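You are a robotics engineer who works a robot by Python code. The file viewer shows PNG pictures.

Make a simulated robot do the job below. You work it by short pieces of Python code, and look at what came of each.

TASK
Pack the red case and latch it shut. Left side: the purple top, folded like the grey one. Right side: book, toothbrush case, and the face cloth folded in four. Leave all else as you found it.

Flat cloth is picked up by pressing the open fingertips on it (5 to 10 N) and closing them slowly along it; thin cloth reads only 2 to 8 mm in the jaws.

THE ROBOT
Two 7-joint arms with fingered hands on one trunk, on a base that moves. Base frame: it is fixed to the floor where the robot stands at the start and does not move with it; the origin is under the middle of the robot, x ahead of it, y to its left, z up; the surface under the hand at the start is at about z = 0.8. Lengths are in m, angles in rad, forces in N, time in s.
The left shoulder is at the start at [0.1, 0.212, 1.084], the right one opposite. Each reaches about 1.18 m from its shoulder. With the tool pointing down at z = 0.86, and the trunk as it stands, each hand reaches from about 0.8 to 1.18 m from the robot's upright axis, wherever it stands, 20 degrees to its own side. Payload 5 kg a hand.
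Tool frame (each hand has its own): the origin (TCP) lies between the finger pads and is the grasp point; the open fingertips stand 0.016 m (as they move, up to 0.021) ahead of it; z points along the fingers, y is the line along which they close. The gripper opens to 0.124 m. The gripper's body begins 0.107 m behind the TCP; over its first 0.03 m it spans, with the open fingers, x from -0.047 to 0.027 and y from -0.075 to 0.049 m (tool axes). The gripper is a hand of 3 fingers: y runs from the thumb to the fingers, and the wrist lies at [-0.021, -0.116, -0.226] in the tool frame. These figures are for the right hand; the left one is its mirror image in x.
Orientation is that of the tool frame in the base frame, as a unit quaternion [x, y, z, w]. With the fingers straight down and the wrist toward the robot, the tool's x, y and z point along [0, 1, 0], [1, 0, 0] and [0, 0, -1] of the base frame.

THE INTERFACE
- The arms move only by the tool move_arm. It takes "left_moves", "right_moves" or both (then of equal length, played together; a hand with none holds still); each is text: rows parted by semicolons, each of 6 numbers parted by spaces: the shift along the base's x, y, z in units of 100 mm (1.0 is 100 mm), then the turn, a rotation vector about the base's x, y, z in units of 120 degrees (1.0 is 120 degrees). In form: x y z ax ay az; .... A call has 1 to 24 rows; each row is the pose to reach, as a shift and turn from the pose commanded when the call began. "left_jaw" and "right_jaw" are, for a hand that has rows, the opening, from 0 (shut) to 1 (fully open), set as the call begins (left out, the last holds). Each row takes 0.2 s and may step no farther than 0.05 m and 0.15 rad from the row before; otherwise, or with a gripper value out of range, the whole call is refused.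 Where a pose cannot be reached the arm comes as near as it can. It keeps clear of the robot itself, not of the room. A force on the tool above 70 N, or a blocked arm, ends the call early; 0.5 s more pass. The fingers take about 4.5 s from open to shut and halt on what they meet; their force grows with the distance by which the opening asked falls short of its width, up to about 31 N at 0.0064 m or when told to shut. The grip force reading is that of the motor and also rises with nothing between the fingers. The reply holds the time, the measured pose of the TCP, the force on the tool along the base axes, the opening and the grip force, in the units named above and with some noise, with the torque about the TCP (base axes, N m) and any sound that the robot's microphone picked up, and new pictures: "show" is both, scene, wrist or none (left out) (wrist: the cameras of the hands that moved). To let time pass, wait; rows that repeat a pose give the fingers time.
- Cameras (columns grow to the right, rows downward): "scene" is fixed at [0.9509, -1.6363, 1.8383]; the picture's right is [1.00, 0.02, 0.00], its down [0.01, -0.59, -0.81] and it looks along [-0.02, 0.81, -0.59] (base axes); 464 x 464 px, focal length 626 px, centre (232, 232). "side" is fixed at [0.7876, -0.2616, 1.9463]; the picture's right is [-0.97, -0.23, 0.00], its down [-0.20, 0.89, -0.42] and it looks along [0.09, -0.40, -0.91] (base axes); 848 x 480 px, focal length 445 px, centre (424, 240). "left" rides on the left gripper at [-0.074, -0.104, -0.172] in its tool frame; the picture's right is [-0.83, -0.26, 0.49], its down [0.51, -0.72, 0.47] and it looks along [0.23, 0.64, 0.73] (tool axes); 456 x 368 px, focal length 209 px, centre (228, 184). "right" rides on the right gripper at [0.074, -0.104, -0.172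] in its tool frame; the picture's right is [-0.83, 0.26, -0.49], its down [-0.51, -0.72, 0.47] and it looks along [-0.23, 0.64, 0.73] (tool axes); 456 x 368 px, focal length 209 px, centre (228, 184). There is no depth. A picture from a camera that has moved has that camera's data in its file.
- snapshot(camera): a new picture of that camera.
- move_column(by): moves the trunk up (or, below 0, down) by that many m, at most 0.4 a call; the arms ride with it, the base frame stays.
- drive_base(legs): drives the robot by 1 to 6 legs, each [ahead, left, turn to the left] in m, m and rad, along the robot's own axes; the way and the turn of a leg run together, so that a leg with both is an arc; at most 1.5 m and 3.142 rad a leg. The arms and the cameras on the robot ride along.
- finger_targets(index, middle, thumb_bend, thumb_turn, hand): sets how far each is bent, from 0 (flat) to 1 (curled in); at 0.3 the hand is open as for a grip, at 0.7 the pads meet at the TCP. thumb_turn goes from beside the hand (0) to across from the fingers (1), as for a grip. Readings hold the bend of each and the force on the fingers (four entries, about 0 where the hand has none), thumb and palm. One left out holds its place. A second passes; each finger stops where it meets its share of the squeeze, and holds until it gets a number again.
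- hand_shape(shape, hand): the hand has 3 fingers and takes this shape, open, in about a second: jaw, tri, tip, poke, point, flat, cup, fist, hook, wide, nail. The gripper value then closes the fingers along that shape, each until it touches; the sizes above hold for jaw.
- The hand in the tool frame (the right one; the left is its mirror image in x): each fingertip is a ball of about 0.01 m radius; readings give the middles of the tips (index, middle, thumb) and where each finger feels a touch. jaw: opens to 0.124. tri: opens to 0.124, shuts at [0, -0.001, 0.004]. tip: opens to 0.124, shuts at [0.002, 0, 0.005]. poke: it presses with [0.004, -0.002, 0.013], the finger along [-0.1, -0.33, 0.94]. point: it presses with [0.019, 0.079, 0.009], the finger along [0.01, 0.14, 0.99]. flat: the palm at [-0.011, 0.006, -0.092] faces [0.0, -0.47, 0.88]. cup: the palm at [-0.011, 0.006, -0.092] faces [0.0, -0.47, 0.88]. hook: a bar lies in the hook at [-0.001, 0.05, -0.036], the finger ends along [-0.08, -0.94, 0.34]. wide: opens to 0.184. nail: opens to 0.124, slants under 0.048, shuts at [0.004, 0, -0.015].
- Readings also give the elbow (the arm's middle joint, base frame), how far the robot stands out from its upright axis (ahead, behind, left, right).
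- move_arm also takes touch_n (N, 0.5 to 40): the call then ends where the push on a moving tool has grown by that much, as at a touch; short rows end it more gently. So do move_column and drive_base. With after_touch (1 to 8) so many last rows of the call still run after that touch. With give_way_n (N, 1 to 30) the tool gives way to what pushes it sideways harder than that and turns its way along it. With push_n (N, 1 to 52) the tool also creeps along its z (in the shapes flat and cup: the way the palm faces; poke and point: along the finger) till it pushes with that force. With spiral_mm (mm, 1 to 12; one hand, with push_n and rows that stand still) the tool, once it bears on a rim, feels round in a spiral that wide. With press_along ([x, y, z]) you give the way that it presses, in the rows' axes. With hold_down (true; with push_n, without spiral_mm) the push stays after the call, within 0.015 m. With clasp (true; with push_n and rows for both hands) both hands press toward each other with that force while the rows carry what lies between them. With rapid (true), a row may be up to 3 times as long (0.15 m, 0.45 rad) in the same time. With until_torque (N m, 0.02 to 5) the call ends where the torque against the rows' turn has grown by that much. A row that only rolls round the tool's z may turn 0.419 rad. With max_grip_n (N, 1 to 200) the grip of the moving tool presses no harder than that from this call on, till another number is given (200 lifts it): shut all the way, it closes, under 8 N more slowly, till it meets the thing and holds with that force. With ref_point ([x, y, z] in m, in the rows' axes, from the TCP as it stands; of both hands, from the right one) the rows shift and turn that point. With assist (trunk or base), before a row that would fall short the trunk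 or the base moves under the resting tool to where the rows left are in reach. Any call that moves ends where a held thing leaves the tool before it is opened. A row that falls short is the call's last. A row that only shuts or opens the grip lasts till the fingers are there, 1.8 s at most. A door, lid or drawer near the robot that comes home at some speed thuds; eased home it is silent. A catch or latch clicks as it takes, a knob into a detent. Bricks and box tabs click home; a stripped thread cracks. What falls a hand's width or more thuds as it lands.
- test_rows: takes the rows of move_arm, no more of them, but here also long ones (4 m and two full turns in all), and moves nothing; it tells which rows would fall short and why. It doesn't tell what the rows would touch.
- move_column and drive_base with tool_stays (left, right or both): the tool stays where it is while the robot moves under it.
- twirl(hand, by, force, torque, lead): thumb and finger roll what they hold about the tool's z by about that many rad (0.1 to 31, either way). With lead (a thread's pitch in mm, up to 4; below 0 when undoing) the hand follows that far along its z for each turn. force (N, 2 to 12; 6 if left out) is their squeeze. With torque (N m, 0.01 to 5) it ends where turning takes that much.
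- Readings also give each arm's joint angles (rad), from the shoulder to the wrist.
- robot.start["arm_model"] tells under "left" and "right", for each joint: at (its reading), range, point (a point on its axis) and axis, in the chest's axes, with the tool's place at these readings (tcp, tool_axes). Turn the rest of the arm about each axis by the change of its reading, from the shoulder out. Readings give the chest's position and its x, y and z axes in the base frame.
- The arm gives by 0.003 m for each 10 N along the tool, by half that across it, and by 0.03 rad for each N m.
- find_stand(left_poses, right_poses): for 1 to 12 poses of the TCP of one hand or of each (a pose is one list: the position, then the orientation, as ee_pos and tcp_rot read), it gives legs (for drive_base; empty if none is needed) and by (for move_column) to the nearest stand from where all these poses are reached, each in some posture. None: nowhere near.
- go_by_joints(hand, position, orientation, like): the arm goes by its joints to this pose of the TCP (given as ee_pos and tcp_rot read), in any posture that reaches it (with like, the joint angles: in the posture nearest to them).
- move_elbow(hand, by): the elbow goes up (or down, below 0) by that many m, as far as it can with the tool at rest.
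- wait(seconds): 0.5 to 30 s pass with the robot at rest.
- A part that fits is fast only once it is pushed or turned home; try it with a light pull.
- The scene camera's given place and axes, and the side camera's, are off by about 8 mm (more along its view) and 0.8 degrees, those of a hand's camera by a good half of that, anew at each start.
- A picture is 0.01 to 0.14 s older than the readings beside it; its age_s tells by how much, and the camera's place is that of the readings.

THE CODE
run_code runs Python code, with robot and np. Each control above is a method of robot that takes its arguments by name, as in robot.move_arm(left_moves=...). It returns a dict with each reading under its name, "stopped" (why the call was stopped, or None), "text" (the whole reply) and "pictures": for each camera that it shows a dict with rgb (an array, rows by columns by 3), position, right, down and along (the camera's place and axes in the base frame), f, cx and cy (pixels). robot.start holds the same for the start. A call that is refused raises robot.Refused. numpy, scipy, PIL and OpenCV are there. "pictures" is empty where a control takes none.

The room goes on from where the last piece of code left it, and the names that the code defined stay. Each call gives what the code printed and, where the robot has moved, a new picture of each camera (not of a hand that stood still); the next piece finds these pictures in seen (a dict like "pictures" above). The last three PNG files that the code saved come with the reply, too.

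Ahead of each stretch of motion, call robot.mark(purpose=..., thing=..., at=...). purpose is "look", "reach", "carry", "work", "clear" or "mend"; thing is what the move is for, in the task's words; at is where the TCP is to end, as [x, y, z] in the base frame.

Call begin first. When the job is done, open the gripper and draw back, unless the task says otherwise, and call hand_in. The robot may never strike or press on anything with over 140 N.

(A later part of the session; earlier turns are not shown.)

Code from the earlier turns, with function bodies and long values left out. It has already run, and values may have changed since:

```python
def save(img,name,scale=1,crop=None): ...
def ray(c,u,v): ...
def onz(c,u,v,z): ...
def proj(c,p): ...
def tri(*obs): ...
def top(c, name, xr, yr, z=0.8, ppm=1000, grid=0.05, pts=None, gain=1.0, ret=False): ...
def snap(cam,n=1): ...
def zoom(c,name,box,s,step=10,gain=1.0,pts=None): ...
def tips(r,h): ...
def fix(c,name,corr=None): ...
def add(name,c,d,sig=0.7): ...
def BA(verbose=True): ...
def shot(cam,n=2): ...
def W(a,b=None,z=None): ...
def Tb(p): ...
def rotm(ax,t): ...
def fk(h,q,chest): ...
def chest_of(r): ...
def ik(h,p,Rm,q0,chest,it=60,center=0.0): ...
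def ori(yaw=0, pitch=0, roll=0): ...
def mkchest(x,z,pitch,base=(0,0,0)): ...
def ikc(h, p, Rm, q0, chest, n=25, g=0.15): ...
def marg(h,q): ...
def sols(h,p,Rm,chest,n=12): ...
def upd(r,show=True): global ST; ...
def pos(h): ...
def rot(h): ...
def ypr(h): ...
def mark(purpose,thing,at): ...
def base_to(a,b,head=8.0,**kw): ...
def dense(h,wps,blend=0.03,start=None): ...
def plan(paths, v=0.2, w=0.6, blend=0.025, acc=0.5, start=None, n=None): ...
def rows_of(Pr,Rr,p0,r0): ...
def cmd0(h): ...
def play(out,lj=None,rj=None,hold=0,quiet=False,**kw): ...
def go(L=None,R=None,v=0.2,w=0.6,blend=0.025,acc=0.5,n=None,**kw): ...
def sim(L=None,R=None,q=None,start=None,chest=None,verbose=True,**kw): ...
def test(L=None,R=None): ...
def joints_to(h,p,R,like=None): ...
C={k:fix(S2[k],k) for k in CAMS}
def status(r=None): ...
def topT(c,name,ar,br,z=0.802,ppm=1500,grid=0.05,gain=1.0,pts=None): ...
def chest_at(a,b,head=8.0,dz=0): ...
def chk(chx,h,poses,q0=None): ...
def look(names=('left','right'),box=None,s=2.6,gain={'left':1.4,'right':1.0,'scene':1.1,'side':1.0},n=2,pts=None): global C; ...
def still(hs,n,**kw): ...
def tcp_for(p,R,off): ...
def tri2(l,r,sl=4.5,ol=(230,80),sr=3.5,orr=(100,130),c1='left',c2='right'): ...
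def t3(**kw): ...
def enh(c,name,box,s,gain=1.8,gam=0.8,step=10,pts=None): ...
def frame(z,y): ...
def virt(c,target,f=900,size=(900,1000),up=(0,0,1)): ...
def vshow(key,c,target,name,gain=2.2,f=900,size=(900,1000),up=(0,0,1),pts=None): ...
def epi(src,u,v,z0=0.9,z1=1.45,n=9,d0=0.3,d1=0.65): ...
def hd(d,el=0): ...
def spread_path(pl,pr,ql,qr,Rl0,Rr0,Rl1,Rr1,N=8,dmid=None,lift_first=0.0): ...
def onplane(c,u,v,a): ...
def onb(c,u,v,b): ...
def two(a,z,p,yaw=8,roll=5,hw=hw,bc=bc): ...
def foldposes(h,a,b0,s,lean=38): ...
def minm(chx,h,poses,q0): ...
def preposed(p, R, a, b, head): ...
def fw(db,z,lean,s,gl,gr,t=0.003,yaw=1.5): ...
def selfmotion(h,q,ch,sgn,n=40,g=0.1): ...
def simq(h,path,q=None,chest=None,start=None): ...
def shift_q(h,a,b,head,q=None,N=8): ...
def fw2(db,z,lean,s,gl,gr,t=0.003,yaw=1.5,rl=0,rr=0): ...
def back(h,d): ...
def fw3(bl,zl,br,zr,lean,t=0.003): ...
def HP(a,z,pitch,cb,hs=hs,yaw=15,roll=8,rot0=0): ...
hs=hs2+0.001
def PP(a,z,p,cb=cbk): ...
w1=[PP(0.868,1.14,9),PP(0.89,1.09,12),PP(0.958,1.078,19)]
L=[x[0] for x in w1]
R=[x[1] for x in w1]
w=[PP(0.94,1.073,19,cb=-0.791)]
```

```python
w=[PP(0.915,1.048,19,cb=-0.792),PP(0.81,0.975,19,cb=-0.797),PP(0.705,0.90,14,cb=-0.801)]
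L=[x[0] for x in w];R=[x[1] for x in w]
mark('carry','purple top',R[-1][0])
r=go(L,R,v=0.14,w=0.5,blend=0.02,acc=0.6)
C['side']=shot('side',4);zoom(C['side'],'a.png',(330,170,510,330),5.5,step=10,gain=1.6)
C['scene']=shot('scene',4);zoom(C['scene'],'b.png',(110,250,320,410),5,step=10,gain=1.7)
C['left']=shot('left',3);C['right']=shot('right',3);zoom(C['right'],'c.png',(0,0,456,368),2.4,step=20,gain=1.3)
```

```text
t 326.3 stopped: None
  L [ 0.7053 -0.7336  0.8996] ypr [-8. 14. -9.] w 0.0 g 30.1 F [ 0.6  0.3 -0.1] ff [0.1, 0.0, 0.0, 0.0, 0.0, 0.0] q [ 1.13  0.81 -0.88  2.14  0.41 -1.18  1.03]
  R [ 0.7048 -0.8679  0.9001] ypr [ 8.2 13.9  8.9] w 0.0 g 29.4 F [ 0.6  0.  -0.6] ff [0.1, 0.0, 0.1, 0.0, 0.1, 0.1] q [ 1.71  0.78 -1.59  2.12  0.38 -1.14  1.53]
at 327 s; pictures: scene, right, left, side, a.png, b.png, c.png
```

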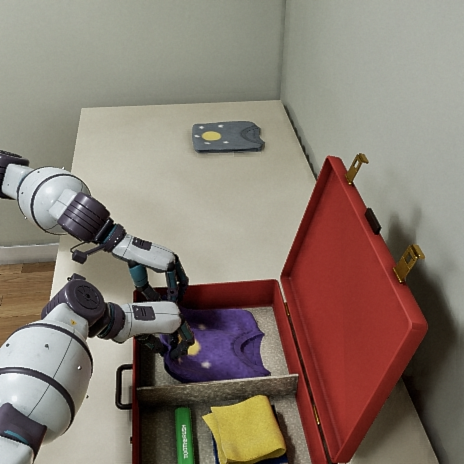

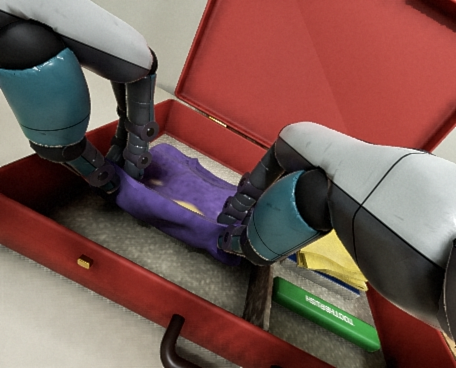

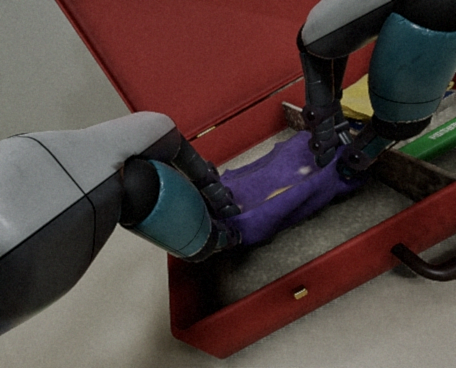

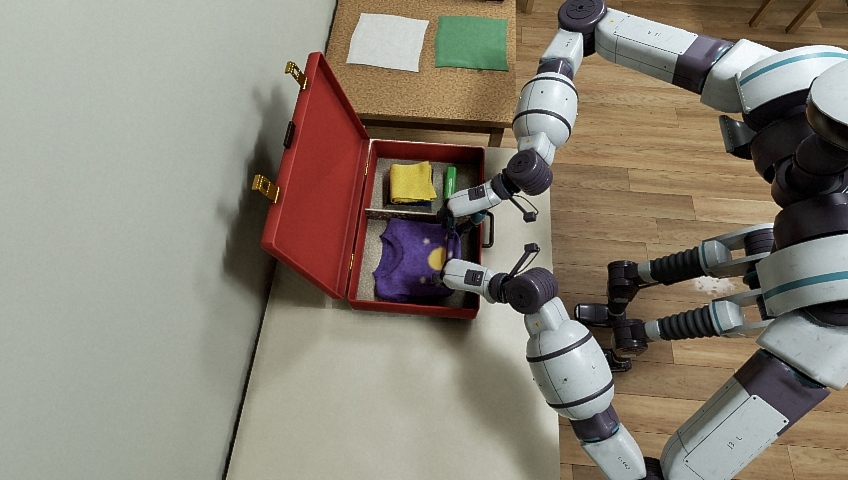

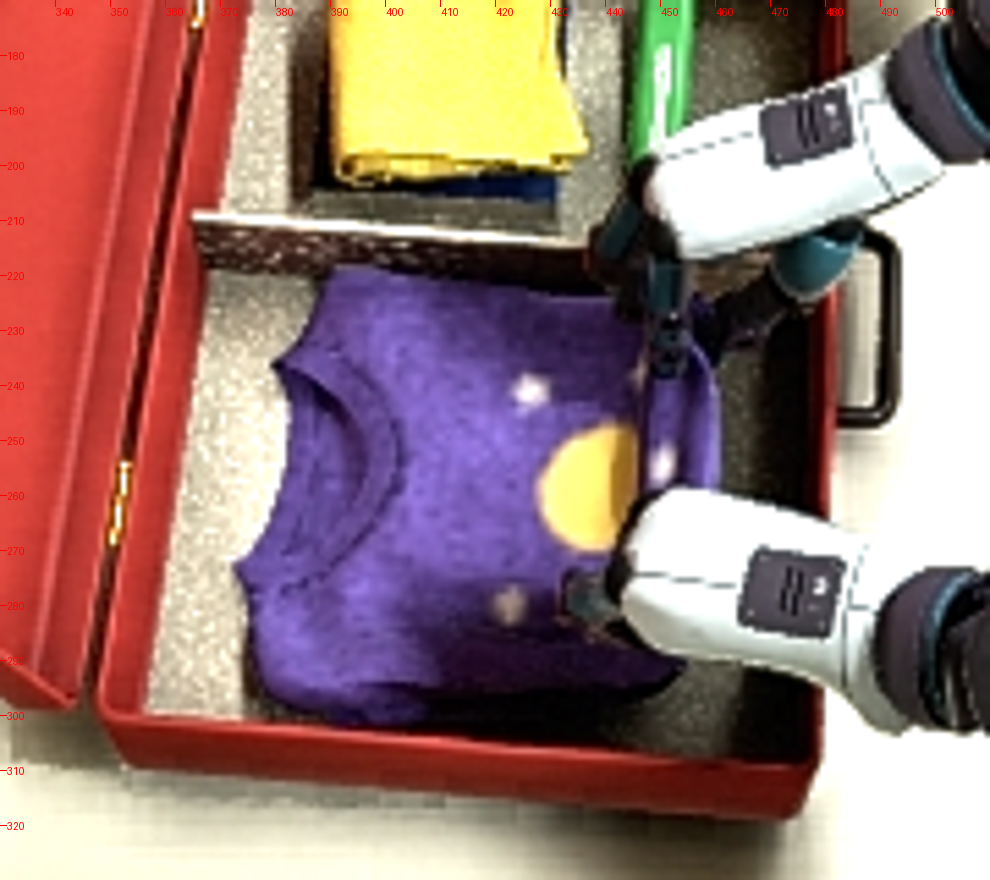

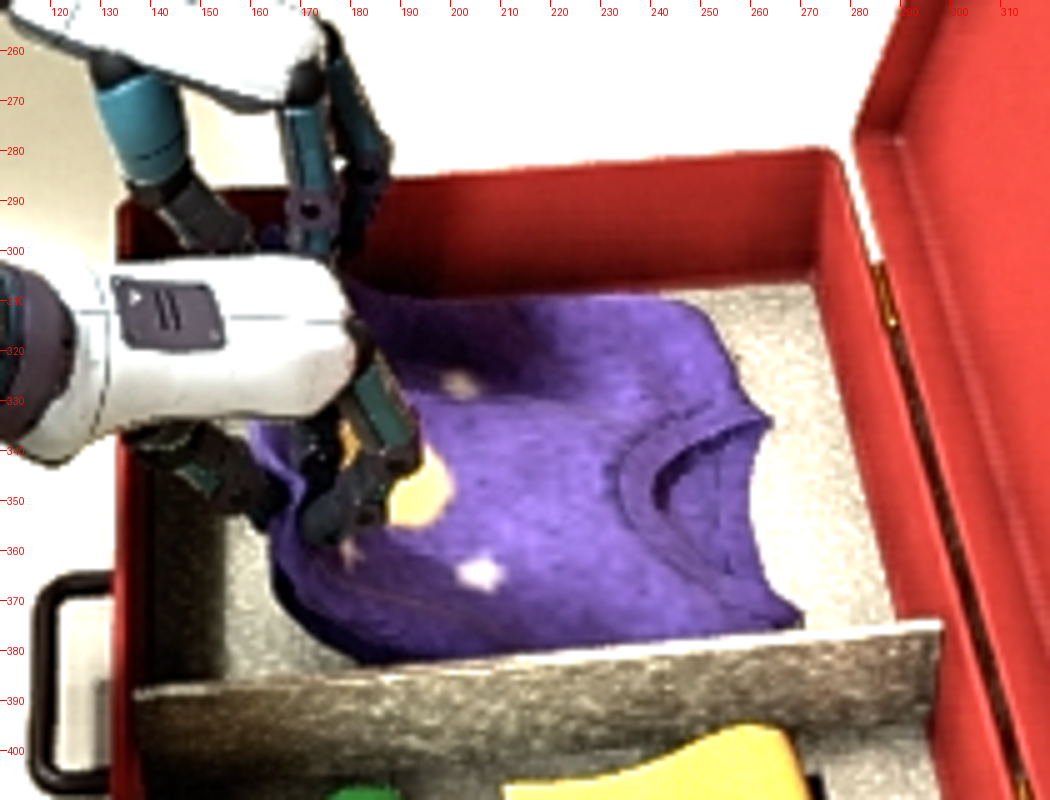

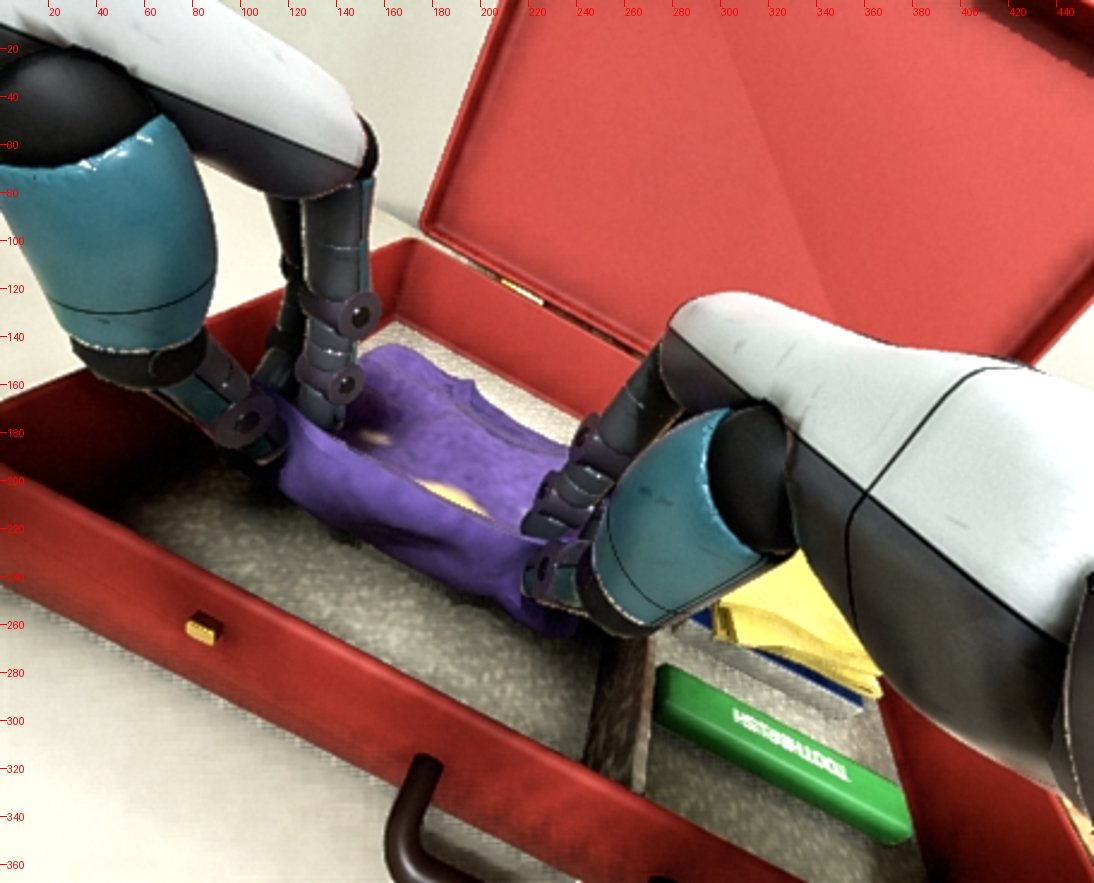

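```python
topT(C['side'],'a.png',(0.60,1.0),(-0.98,-0.64),z=0.83,ppm=2600,gain=1.6)
print(t3(side=(373,273),scene=(264,334),right=(197,158)),t3(side=(380,236),scene=(270,374)))
zoom(C['left'],'b.png',(150,90,420,360),3.8,step=10,gain=2.8)
vshow('rv',C['right'],W(0.72,-0.80,0.85),'c.png',gain=2.0,f=800,size=(1000,700))
```

```text
(array([ 0.9158, -0.7669,  0.8153]), array([0.0006, 0.0012, 0.0013])) (array([ 0.9106, -0.88  ,  0.8107]), array([0.0001, 0.0001]))
at 327 s; pictures: a.png, b.png, c.png
```

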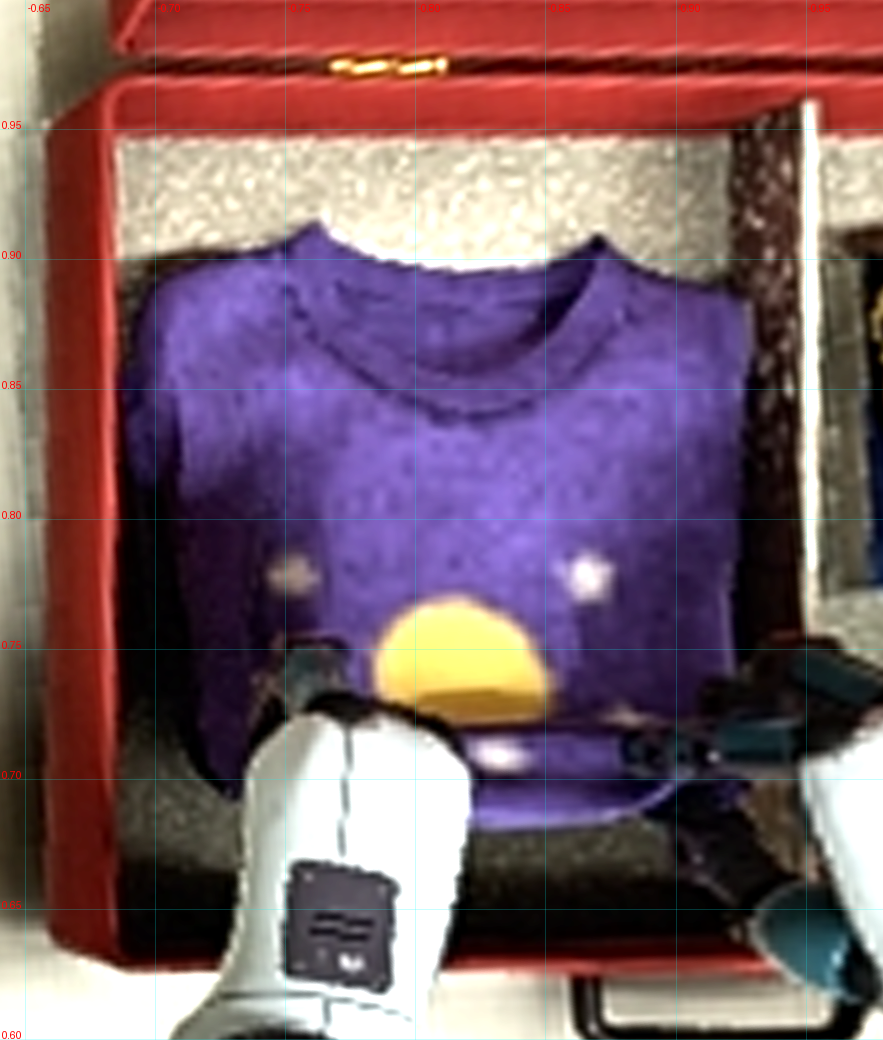

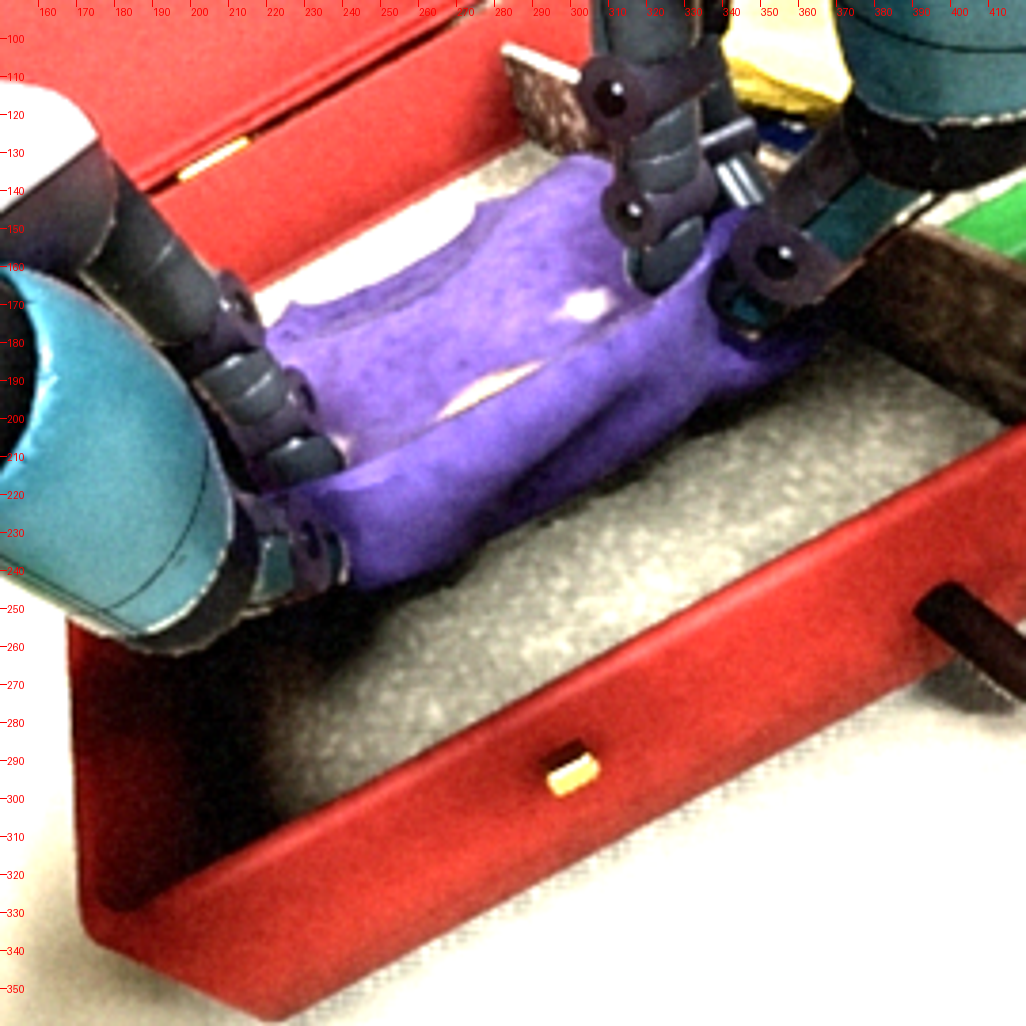

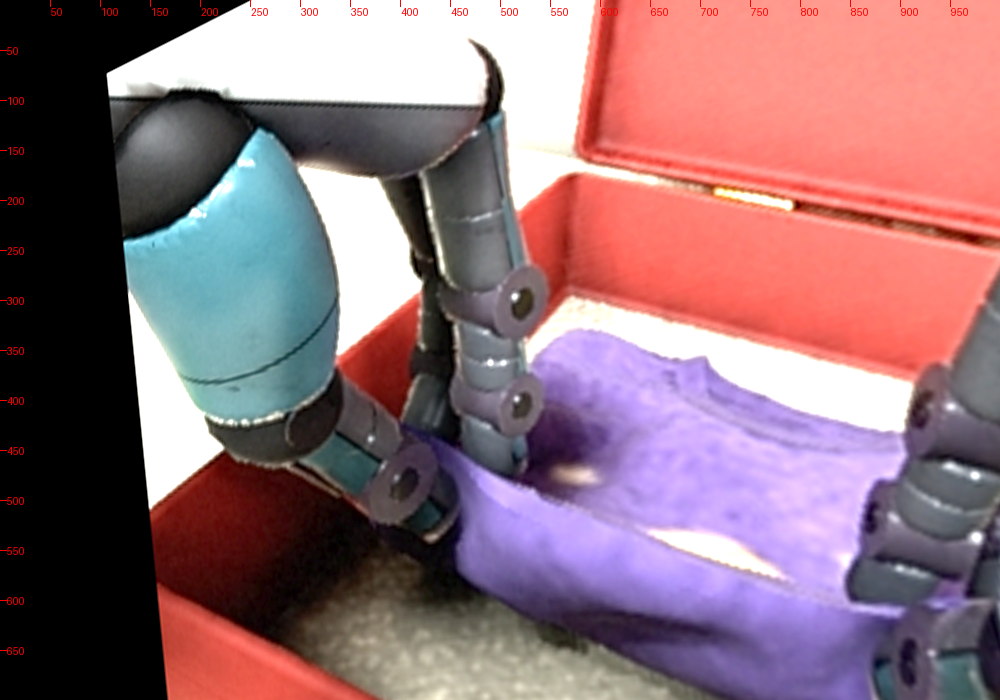

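```python
w=[PP(0.694,0.882,12,cb=-0.803),PP(0.690,0.858,9,cb=-0.804)]
L=[x[0] for x in w];R=[x[1] for x in w]
mark('carry','purple top',R[-1][0])
r=go(L,R,v=0.06,w=0.4,blend=0.008,acc=0.3)
C['side']=shot('side',4);topT(C['side'],'a.png',(0.60,1.0),(-0.98,-0.64),z=0.83,ppm=2400,gain=1.6)
C['left']=shot('left',3);C['right']=shot('right',3)
zoom(C['left'],'b.png',(150,90,420,360),3.6,step=10,gain=2.8)
vshow('rv',C['right'],W(0.70,-0.80,0.85),'c.png',gain=2.0,f=750,size=(1000,700))
```

```text
t 328.9 stopped: None
  L [ 0.6901 -0.7367  0.8581] ypr [-8.2  9.1 -9.1] w 0.0 g 29.6 F [ 0.3  0.4 -0.8] ff [0.1, 0.0, 0.0, 0.0, 0.1, 0.1] q [ 1.1   0.8  -0.91  2.11  0.45 -1.18  1.  ]
  R [ 0.6901 -0.8704  0.858 ] ypr [8.  8.9 9. ] w 0.0 g 30.0 F [ 0.8  0.2 -0.3] ff [0.0, 0.1, 0.0, 0.0, 0.0, 0.1] q [ 1.69  0.78 -1.62  2.09  0.43 -1.12  1.51]
at 330 s; pictures: scene, right, left, side, a.png, b.png, c.png
```

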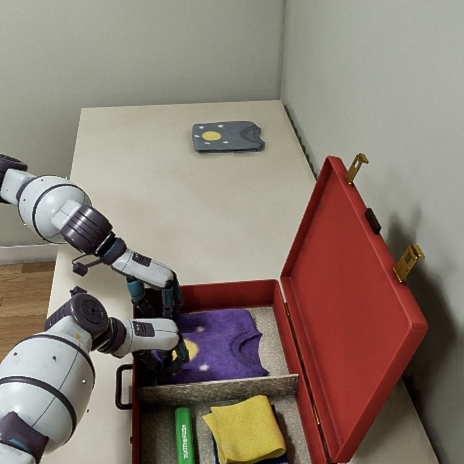

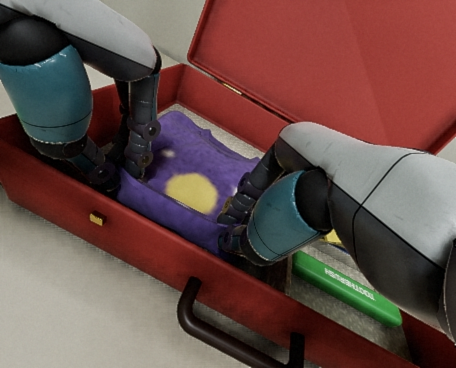

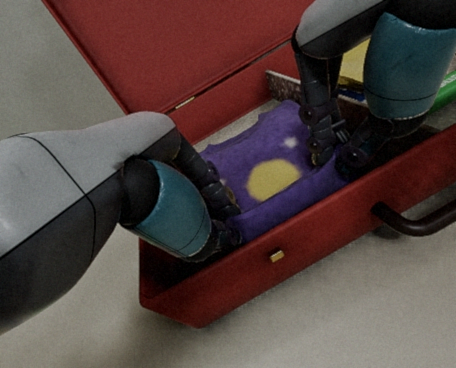

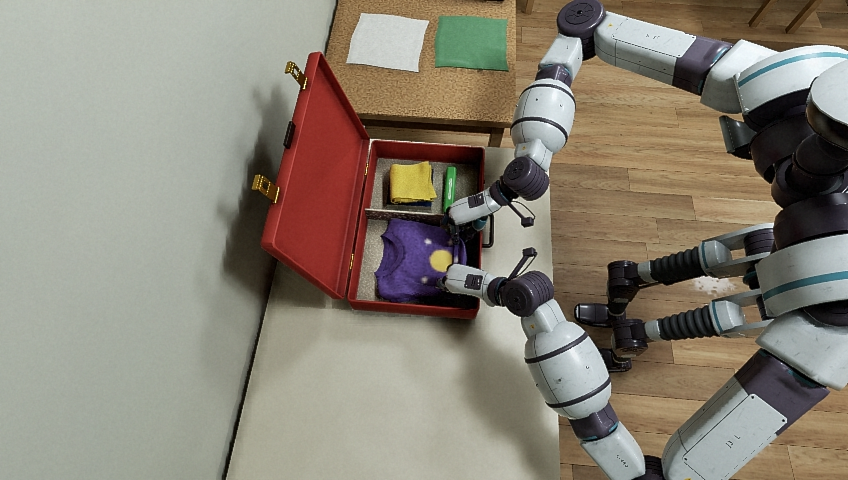

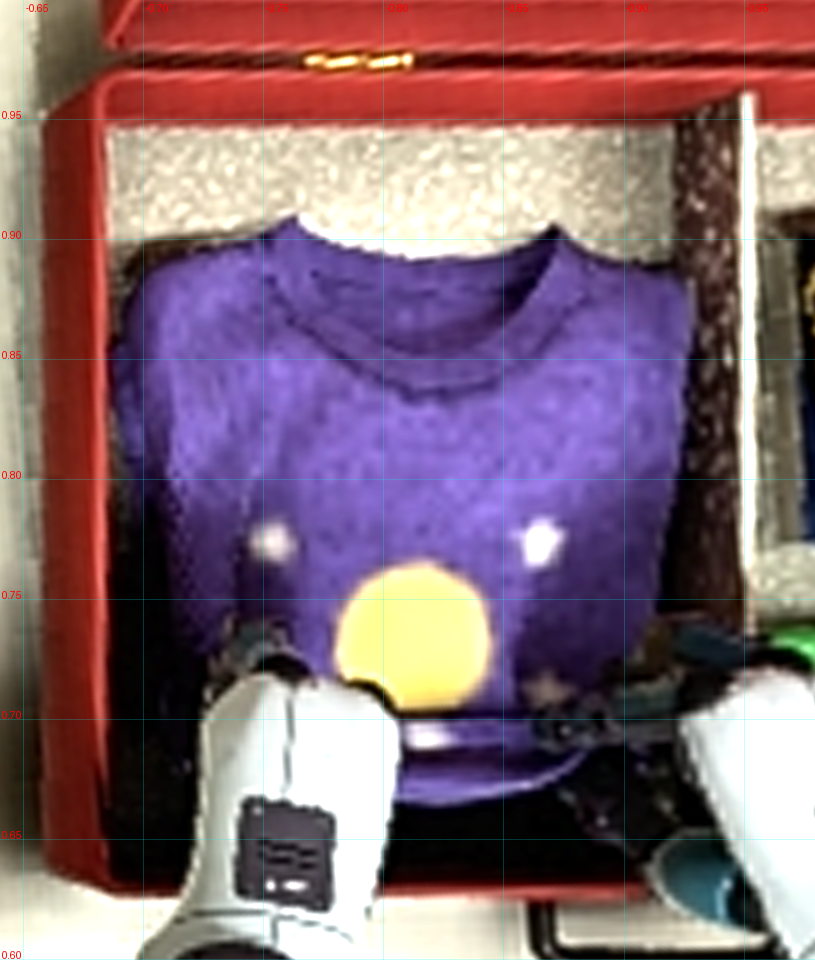

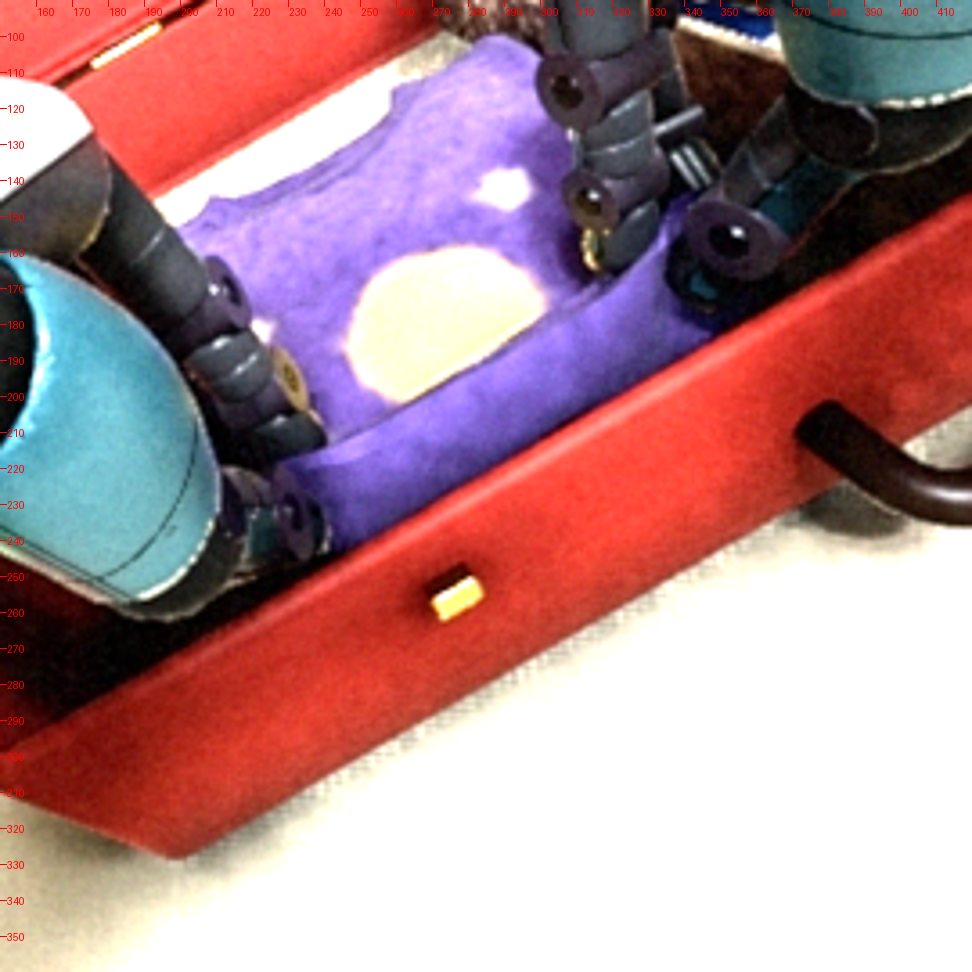

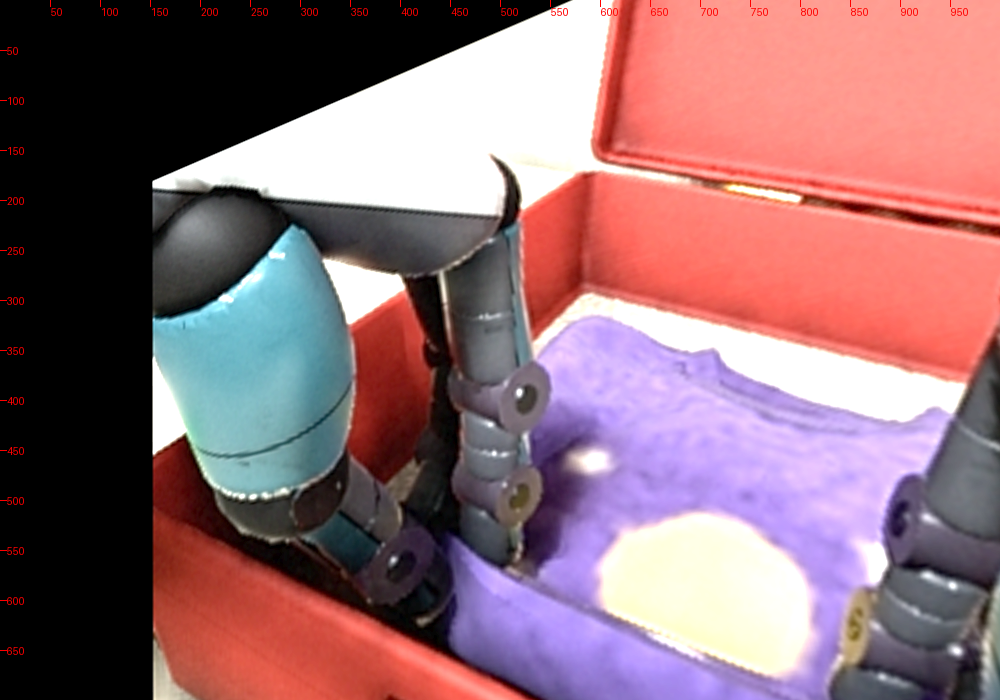

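```python
w=[PP(0.694,0.865,8,cb=-0.804)]
mark('clear','purple top',(0.70,-0.87,0.97))
r=go([x[0] for x in w],[x[1] for x in w],n=4,hold=3,lj=0.33,rj=0.33)
w=[PP(0.694,0.905,8,cb=-0.804),HP(0.685,0.97,10,-0.804,hs=hs+0.03,yaw=8,roll=9)]
r=go([x[0] for x in w],[x[1] for x in w],v=0.12,blend=0.01)
C['side']=shot('side',4);topT(C['side'],'a.png',(0.60,1.0),(-0.98,-0.64),z=0.83,ppm=2400,gain=1.6)
C['left']=shot('left',3);C['right']=shot('right',3);C['scene']=shot('scene',4)
zoom(C['left'],'b.png',(150,90,456,368),3.4,step=10,gain=2.4)
zoom(C['right'],'c.png',(0,90,306,368),3.4,step=10,gain=1.5)
```

```text
t 332.2 stopped: None
  > left_mean force: [1.48, 0.07, 0.05]
  > right_mean force: [0.5, 0.17, -0.2]
  L [ 0.6943 -0.7366  0.8651] ypr [-8.   8.2 -9.2] w 0.0416 g 0.0 F [ 0.3  0.2 -0.2] ff [0.0, 0.1, 0.1, 0.0, 0.0, 0.1] q [ 1.12  0.79 -0.9   2.1   0.48 -1.2   0.99]
  R [ 0.6946 -0.8704  0.8648] ypr [7.8 7.8 8.8] w 0.0405 g 0.0 F [ 0.5  0.1 -0.3] ff [0.1, 0.1, 0.0, 0.0, 0.0, 0.0] q [ 1.7   0.78 -1.61  2.08  0.48 -1.12  1.49]
t 333.9 stopped: None
  L [ 0.6852 -0.7065  0.97  ] ypr [-8.  10.  -9.2] w 0.0413 g 0.1 F [ 0.1 -0.1 -0.5] ff [0.0, 0.1, 0.0, 0.0, 0.0, 0.0] q [ 1.23  0.87 -0.82  2.21  0.64 -1.3   0.99]
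  R [ 0.6849 -0.9005  0.9697] ypr [8.1 9.8 8.8] w 0.0405 g 0.0 F [ 1.  -0.2 -0.4] ff [0.1, 0.0, 0.0, 0.0, 0.0, 0.1] q [ 1.83  0.87 -1.54  2.2   0.63 -1.18  1.43]
at 334 s; pictures: scene, right, left, side, a.png, b.png, c.png
```

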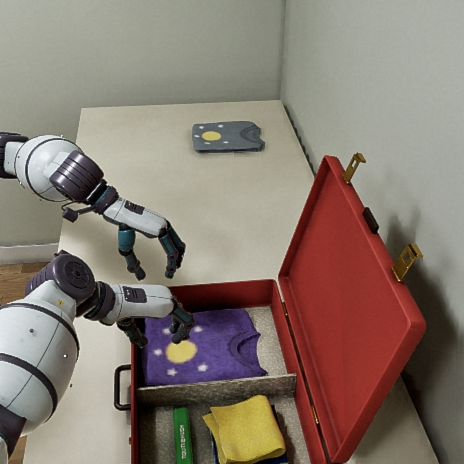

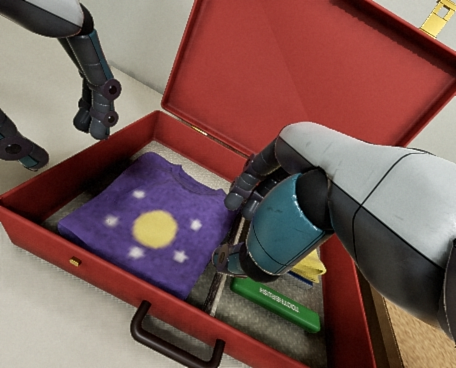

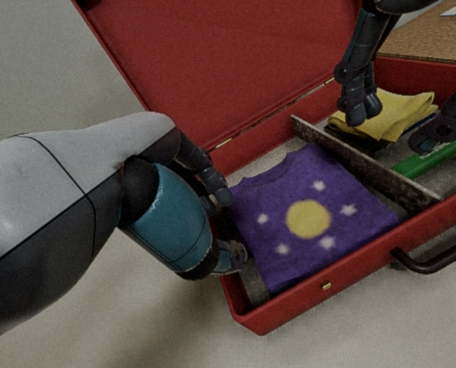

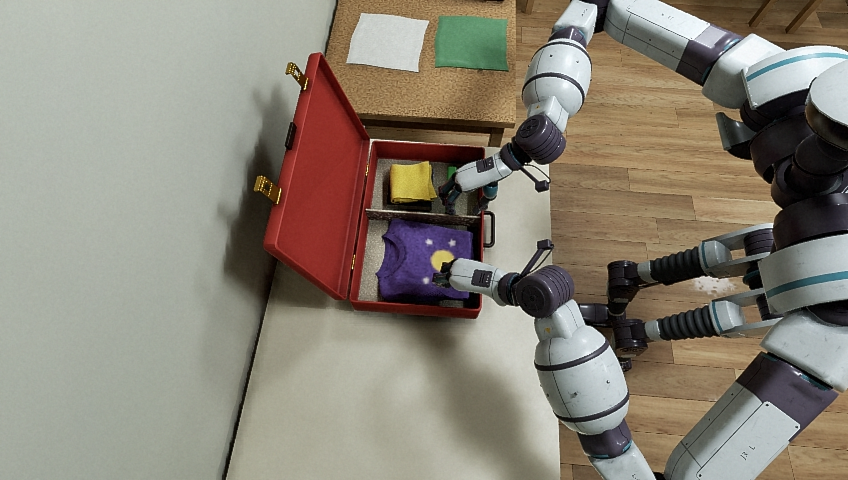

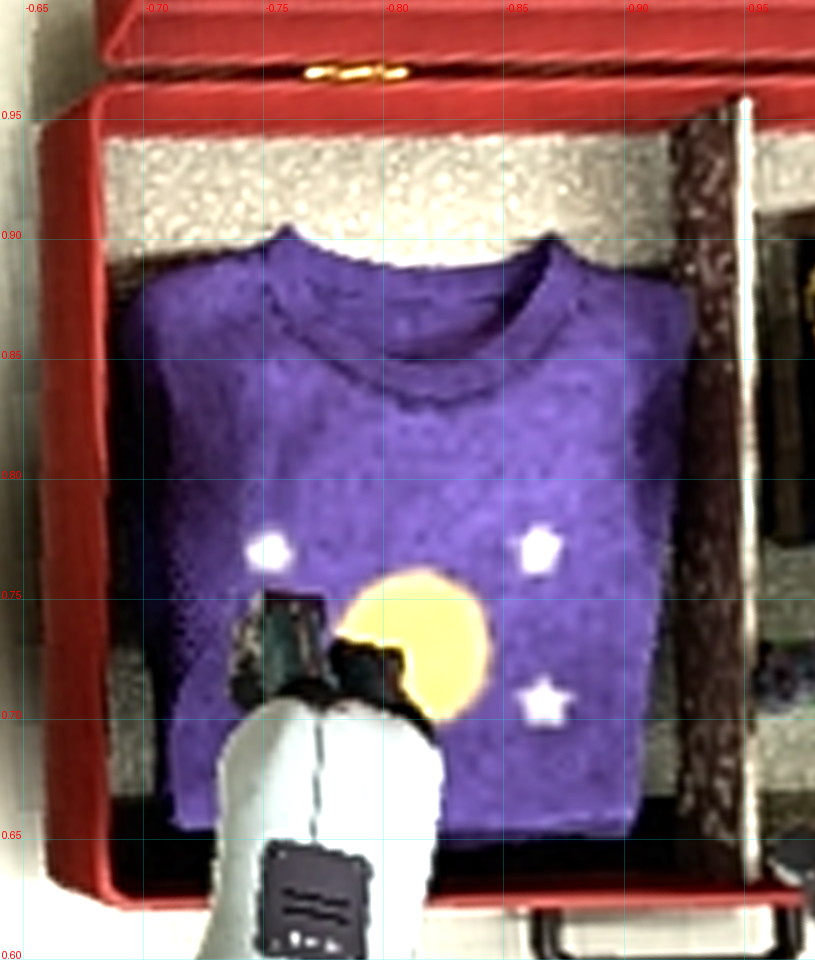

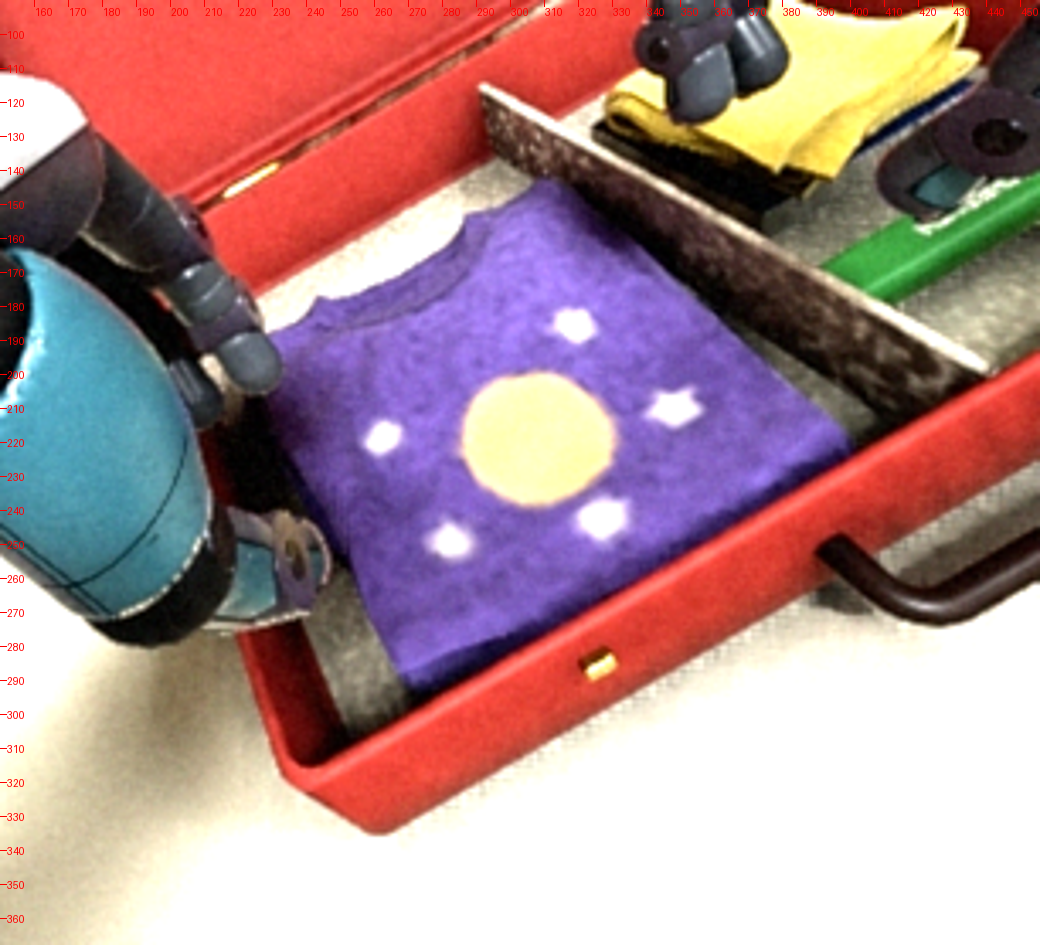

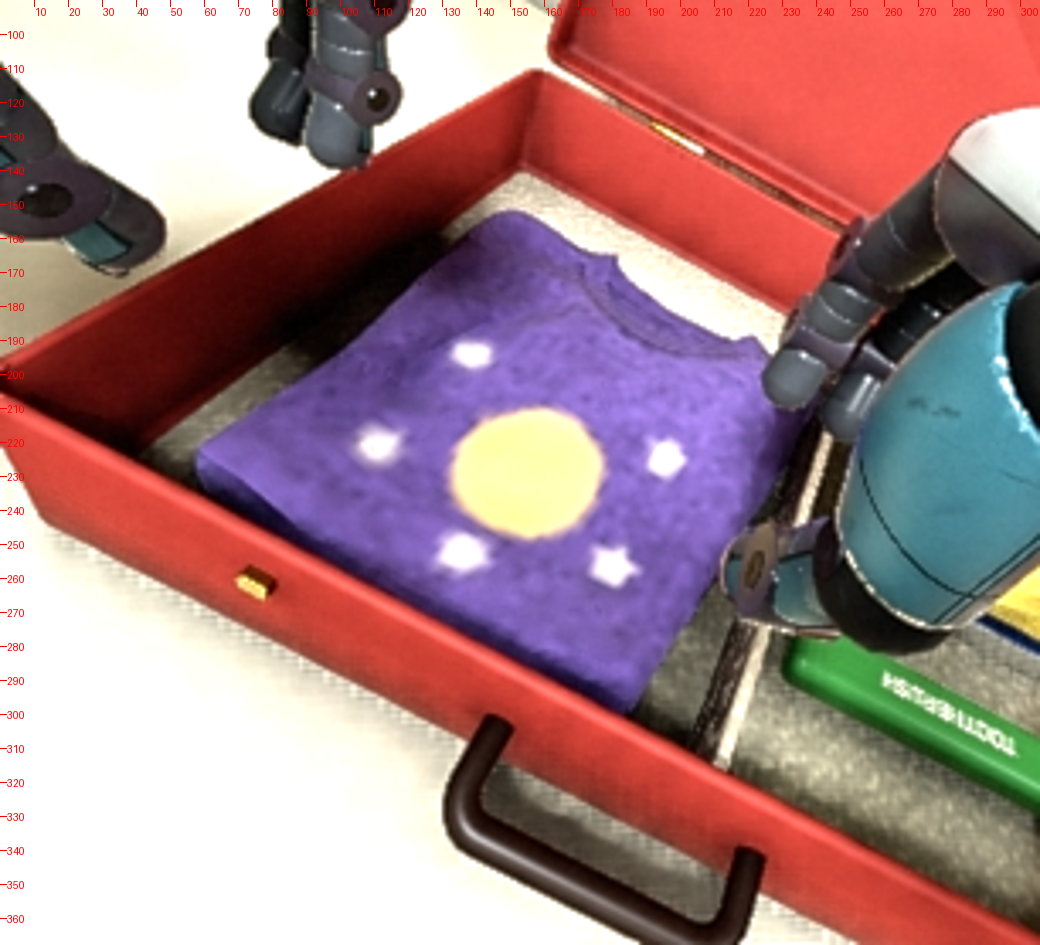

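```python
C['side']=shot('side',8);C['left']=shot('left',8);C['right']=shot('right',6);C['scene']=shot('scene',8)
print([Tb(C[k]['position']).round(3) for k in('side','left','right','scene')])
topT(C['right'],'a.png',(0.60,0.98),(-0.98,-0.64),z=0.828,ppm=2500,gain=1.8)
topT(C['left'],'b.png',(0.60,0.98),(-0.98,-0.64),z=0.828,ppm=2500,gain=2.8)
zoom(C['side'],'c.png',(360,205,490,320),8,step=10,gain=2.6)
print(t3(left=(306,218),right=(155,228),scene=(181,352)),t3(left=(318,186),right=(195,224),scene=(203,367),side=(429,241)),t3(left=(262,218),right=(138,194),scene=(197,329),side=(425,281)),t3(left=(347,210),right=(180,256),scene=(172,371),side=(452,243)))
```

```text
[array([ 0.742, -0.364,  1.951]), array([ 0.545, -0.734,  1.127]), array([ 0.544, -0.869,  1.136]), array([ 0.717, -1.745,  1.827])]
(array([ 0.7309, -0.8093,  0.8254]), array([0.0036, 0.0009, 0.0028])) (array([ 0.7718, -0.8628,  0.8317]), array([0.0044, 0.0011, 0.0009, 0.0037])) (array([ 0.7705, -0.7497,  0.8301]), array([0.0035, 0.0017, 0.0033, 0.0021])) (array([ 0.708 , -0.8657,  0.8294]), array([0.0039, 0.0023, 0.0009, 0.0014]))
at 334 s; pictures: a.png, b.png, c.png
```

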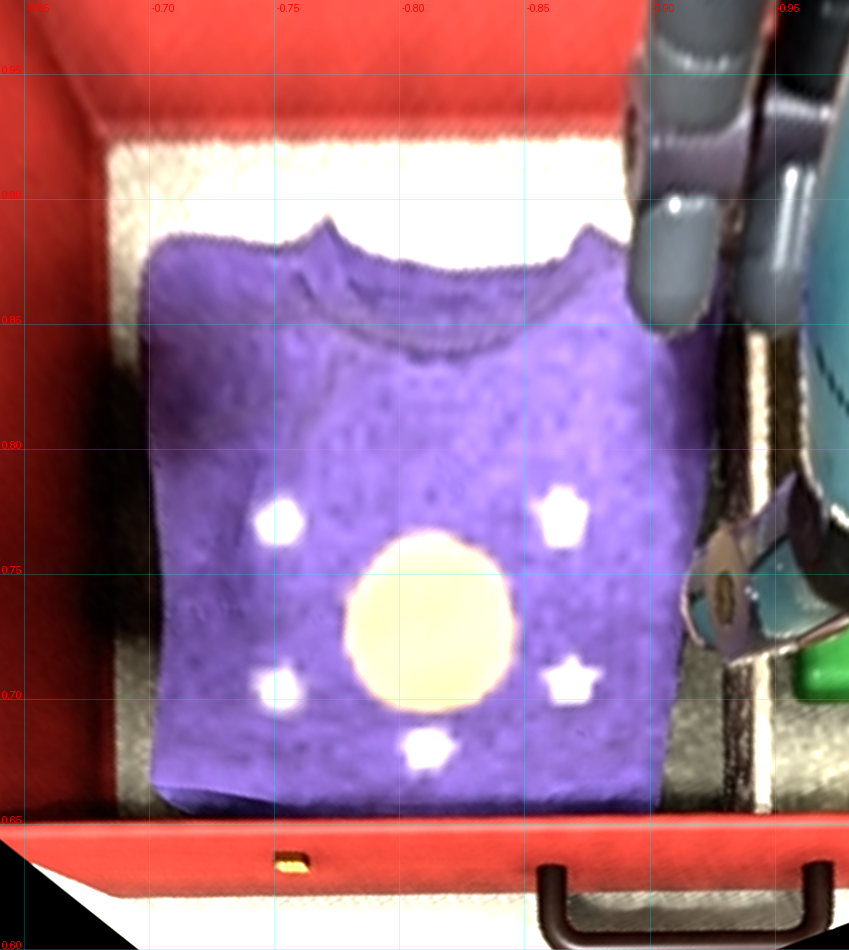

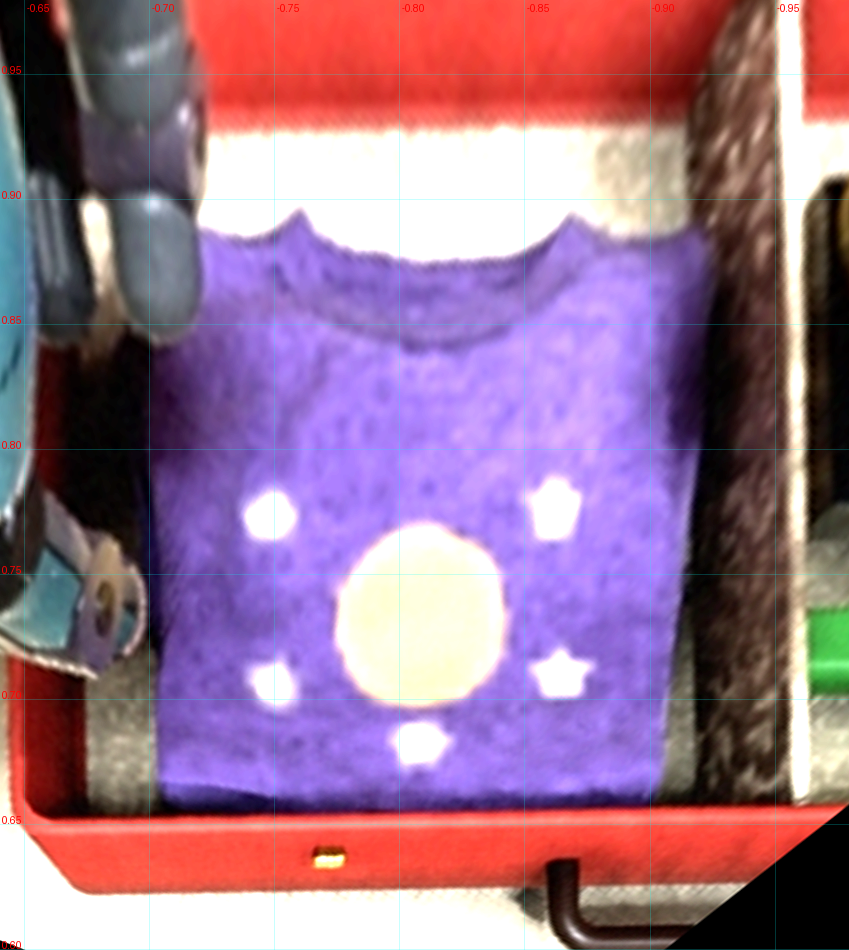

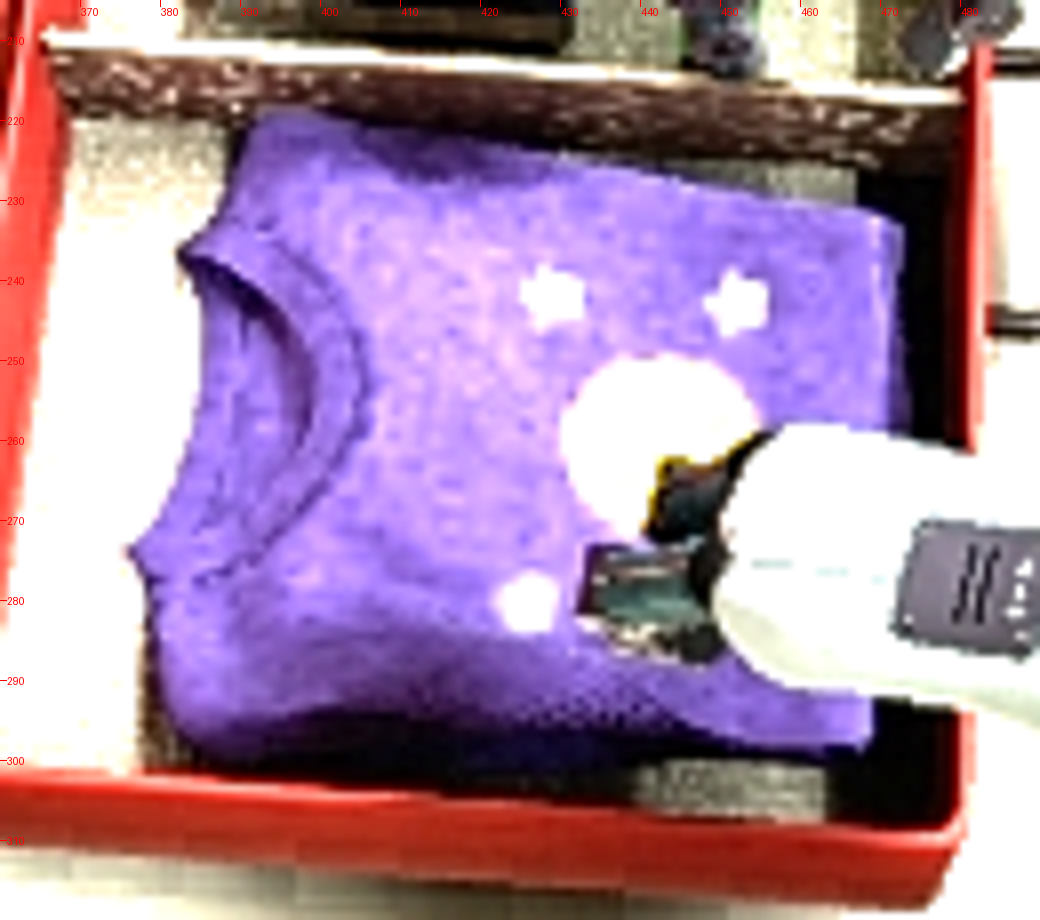

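```python
zoom(C['scene'],'a.png',(310,140,440,340),5.2,step=10,gain=1.6)
zoom(C['side'],'b.png',(245,40,345,260),4.8,step=10,gain=1.6)
zoom(C['right'],'c.png',(330,0,456,110),8,step=10,gain=1.2)
```

```text
at 334 s; pictures: a.png, b.png, c.png
```

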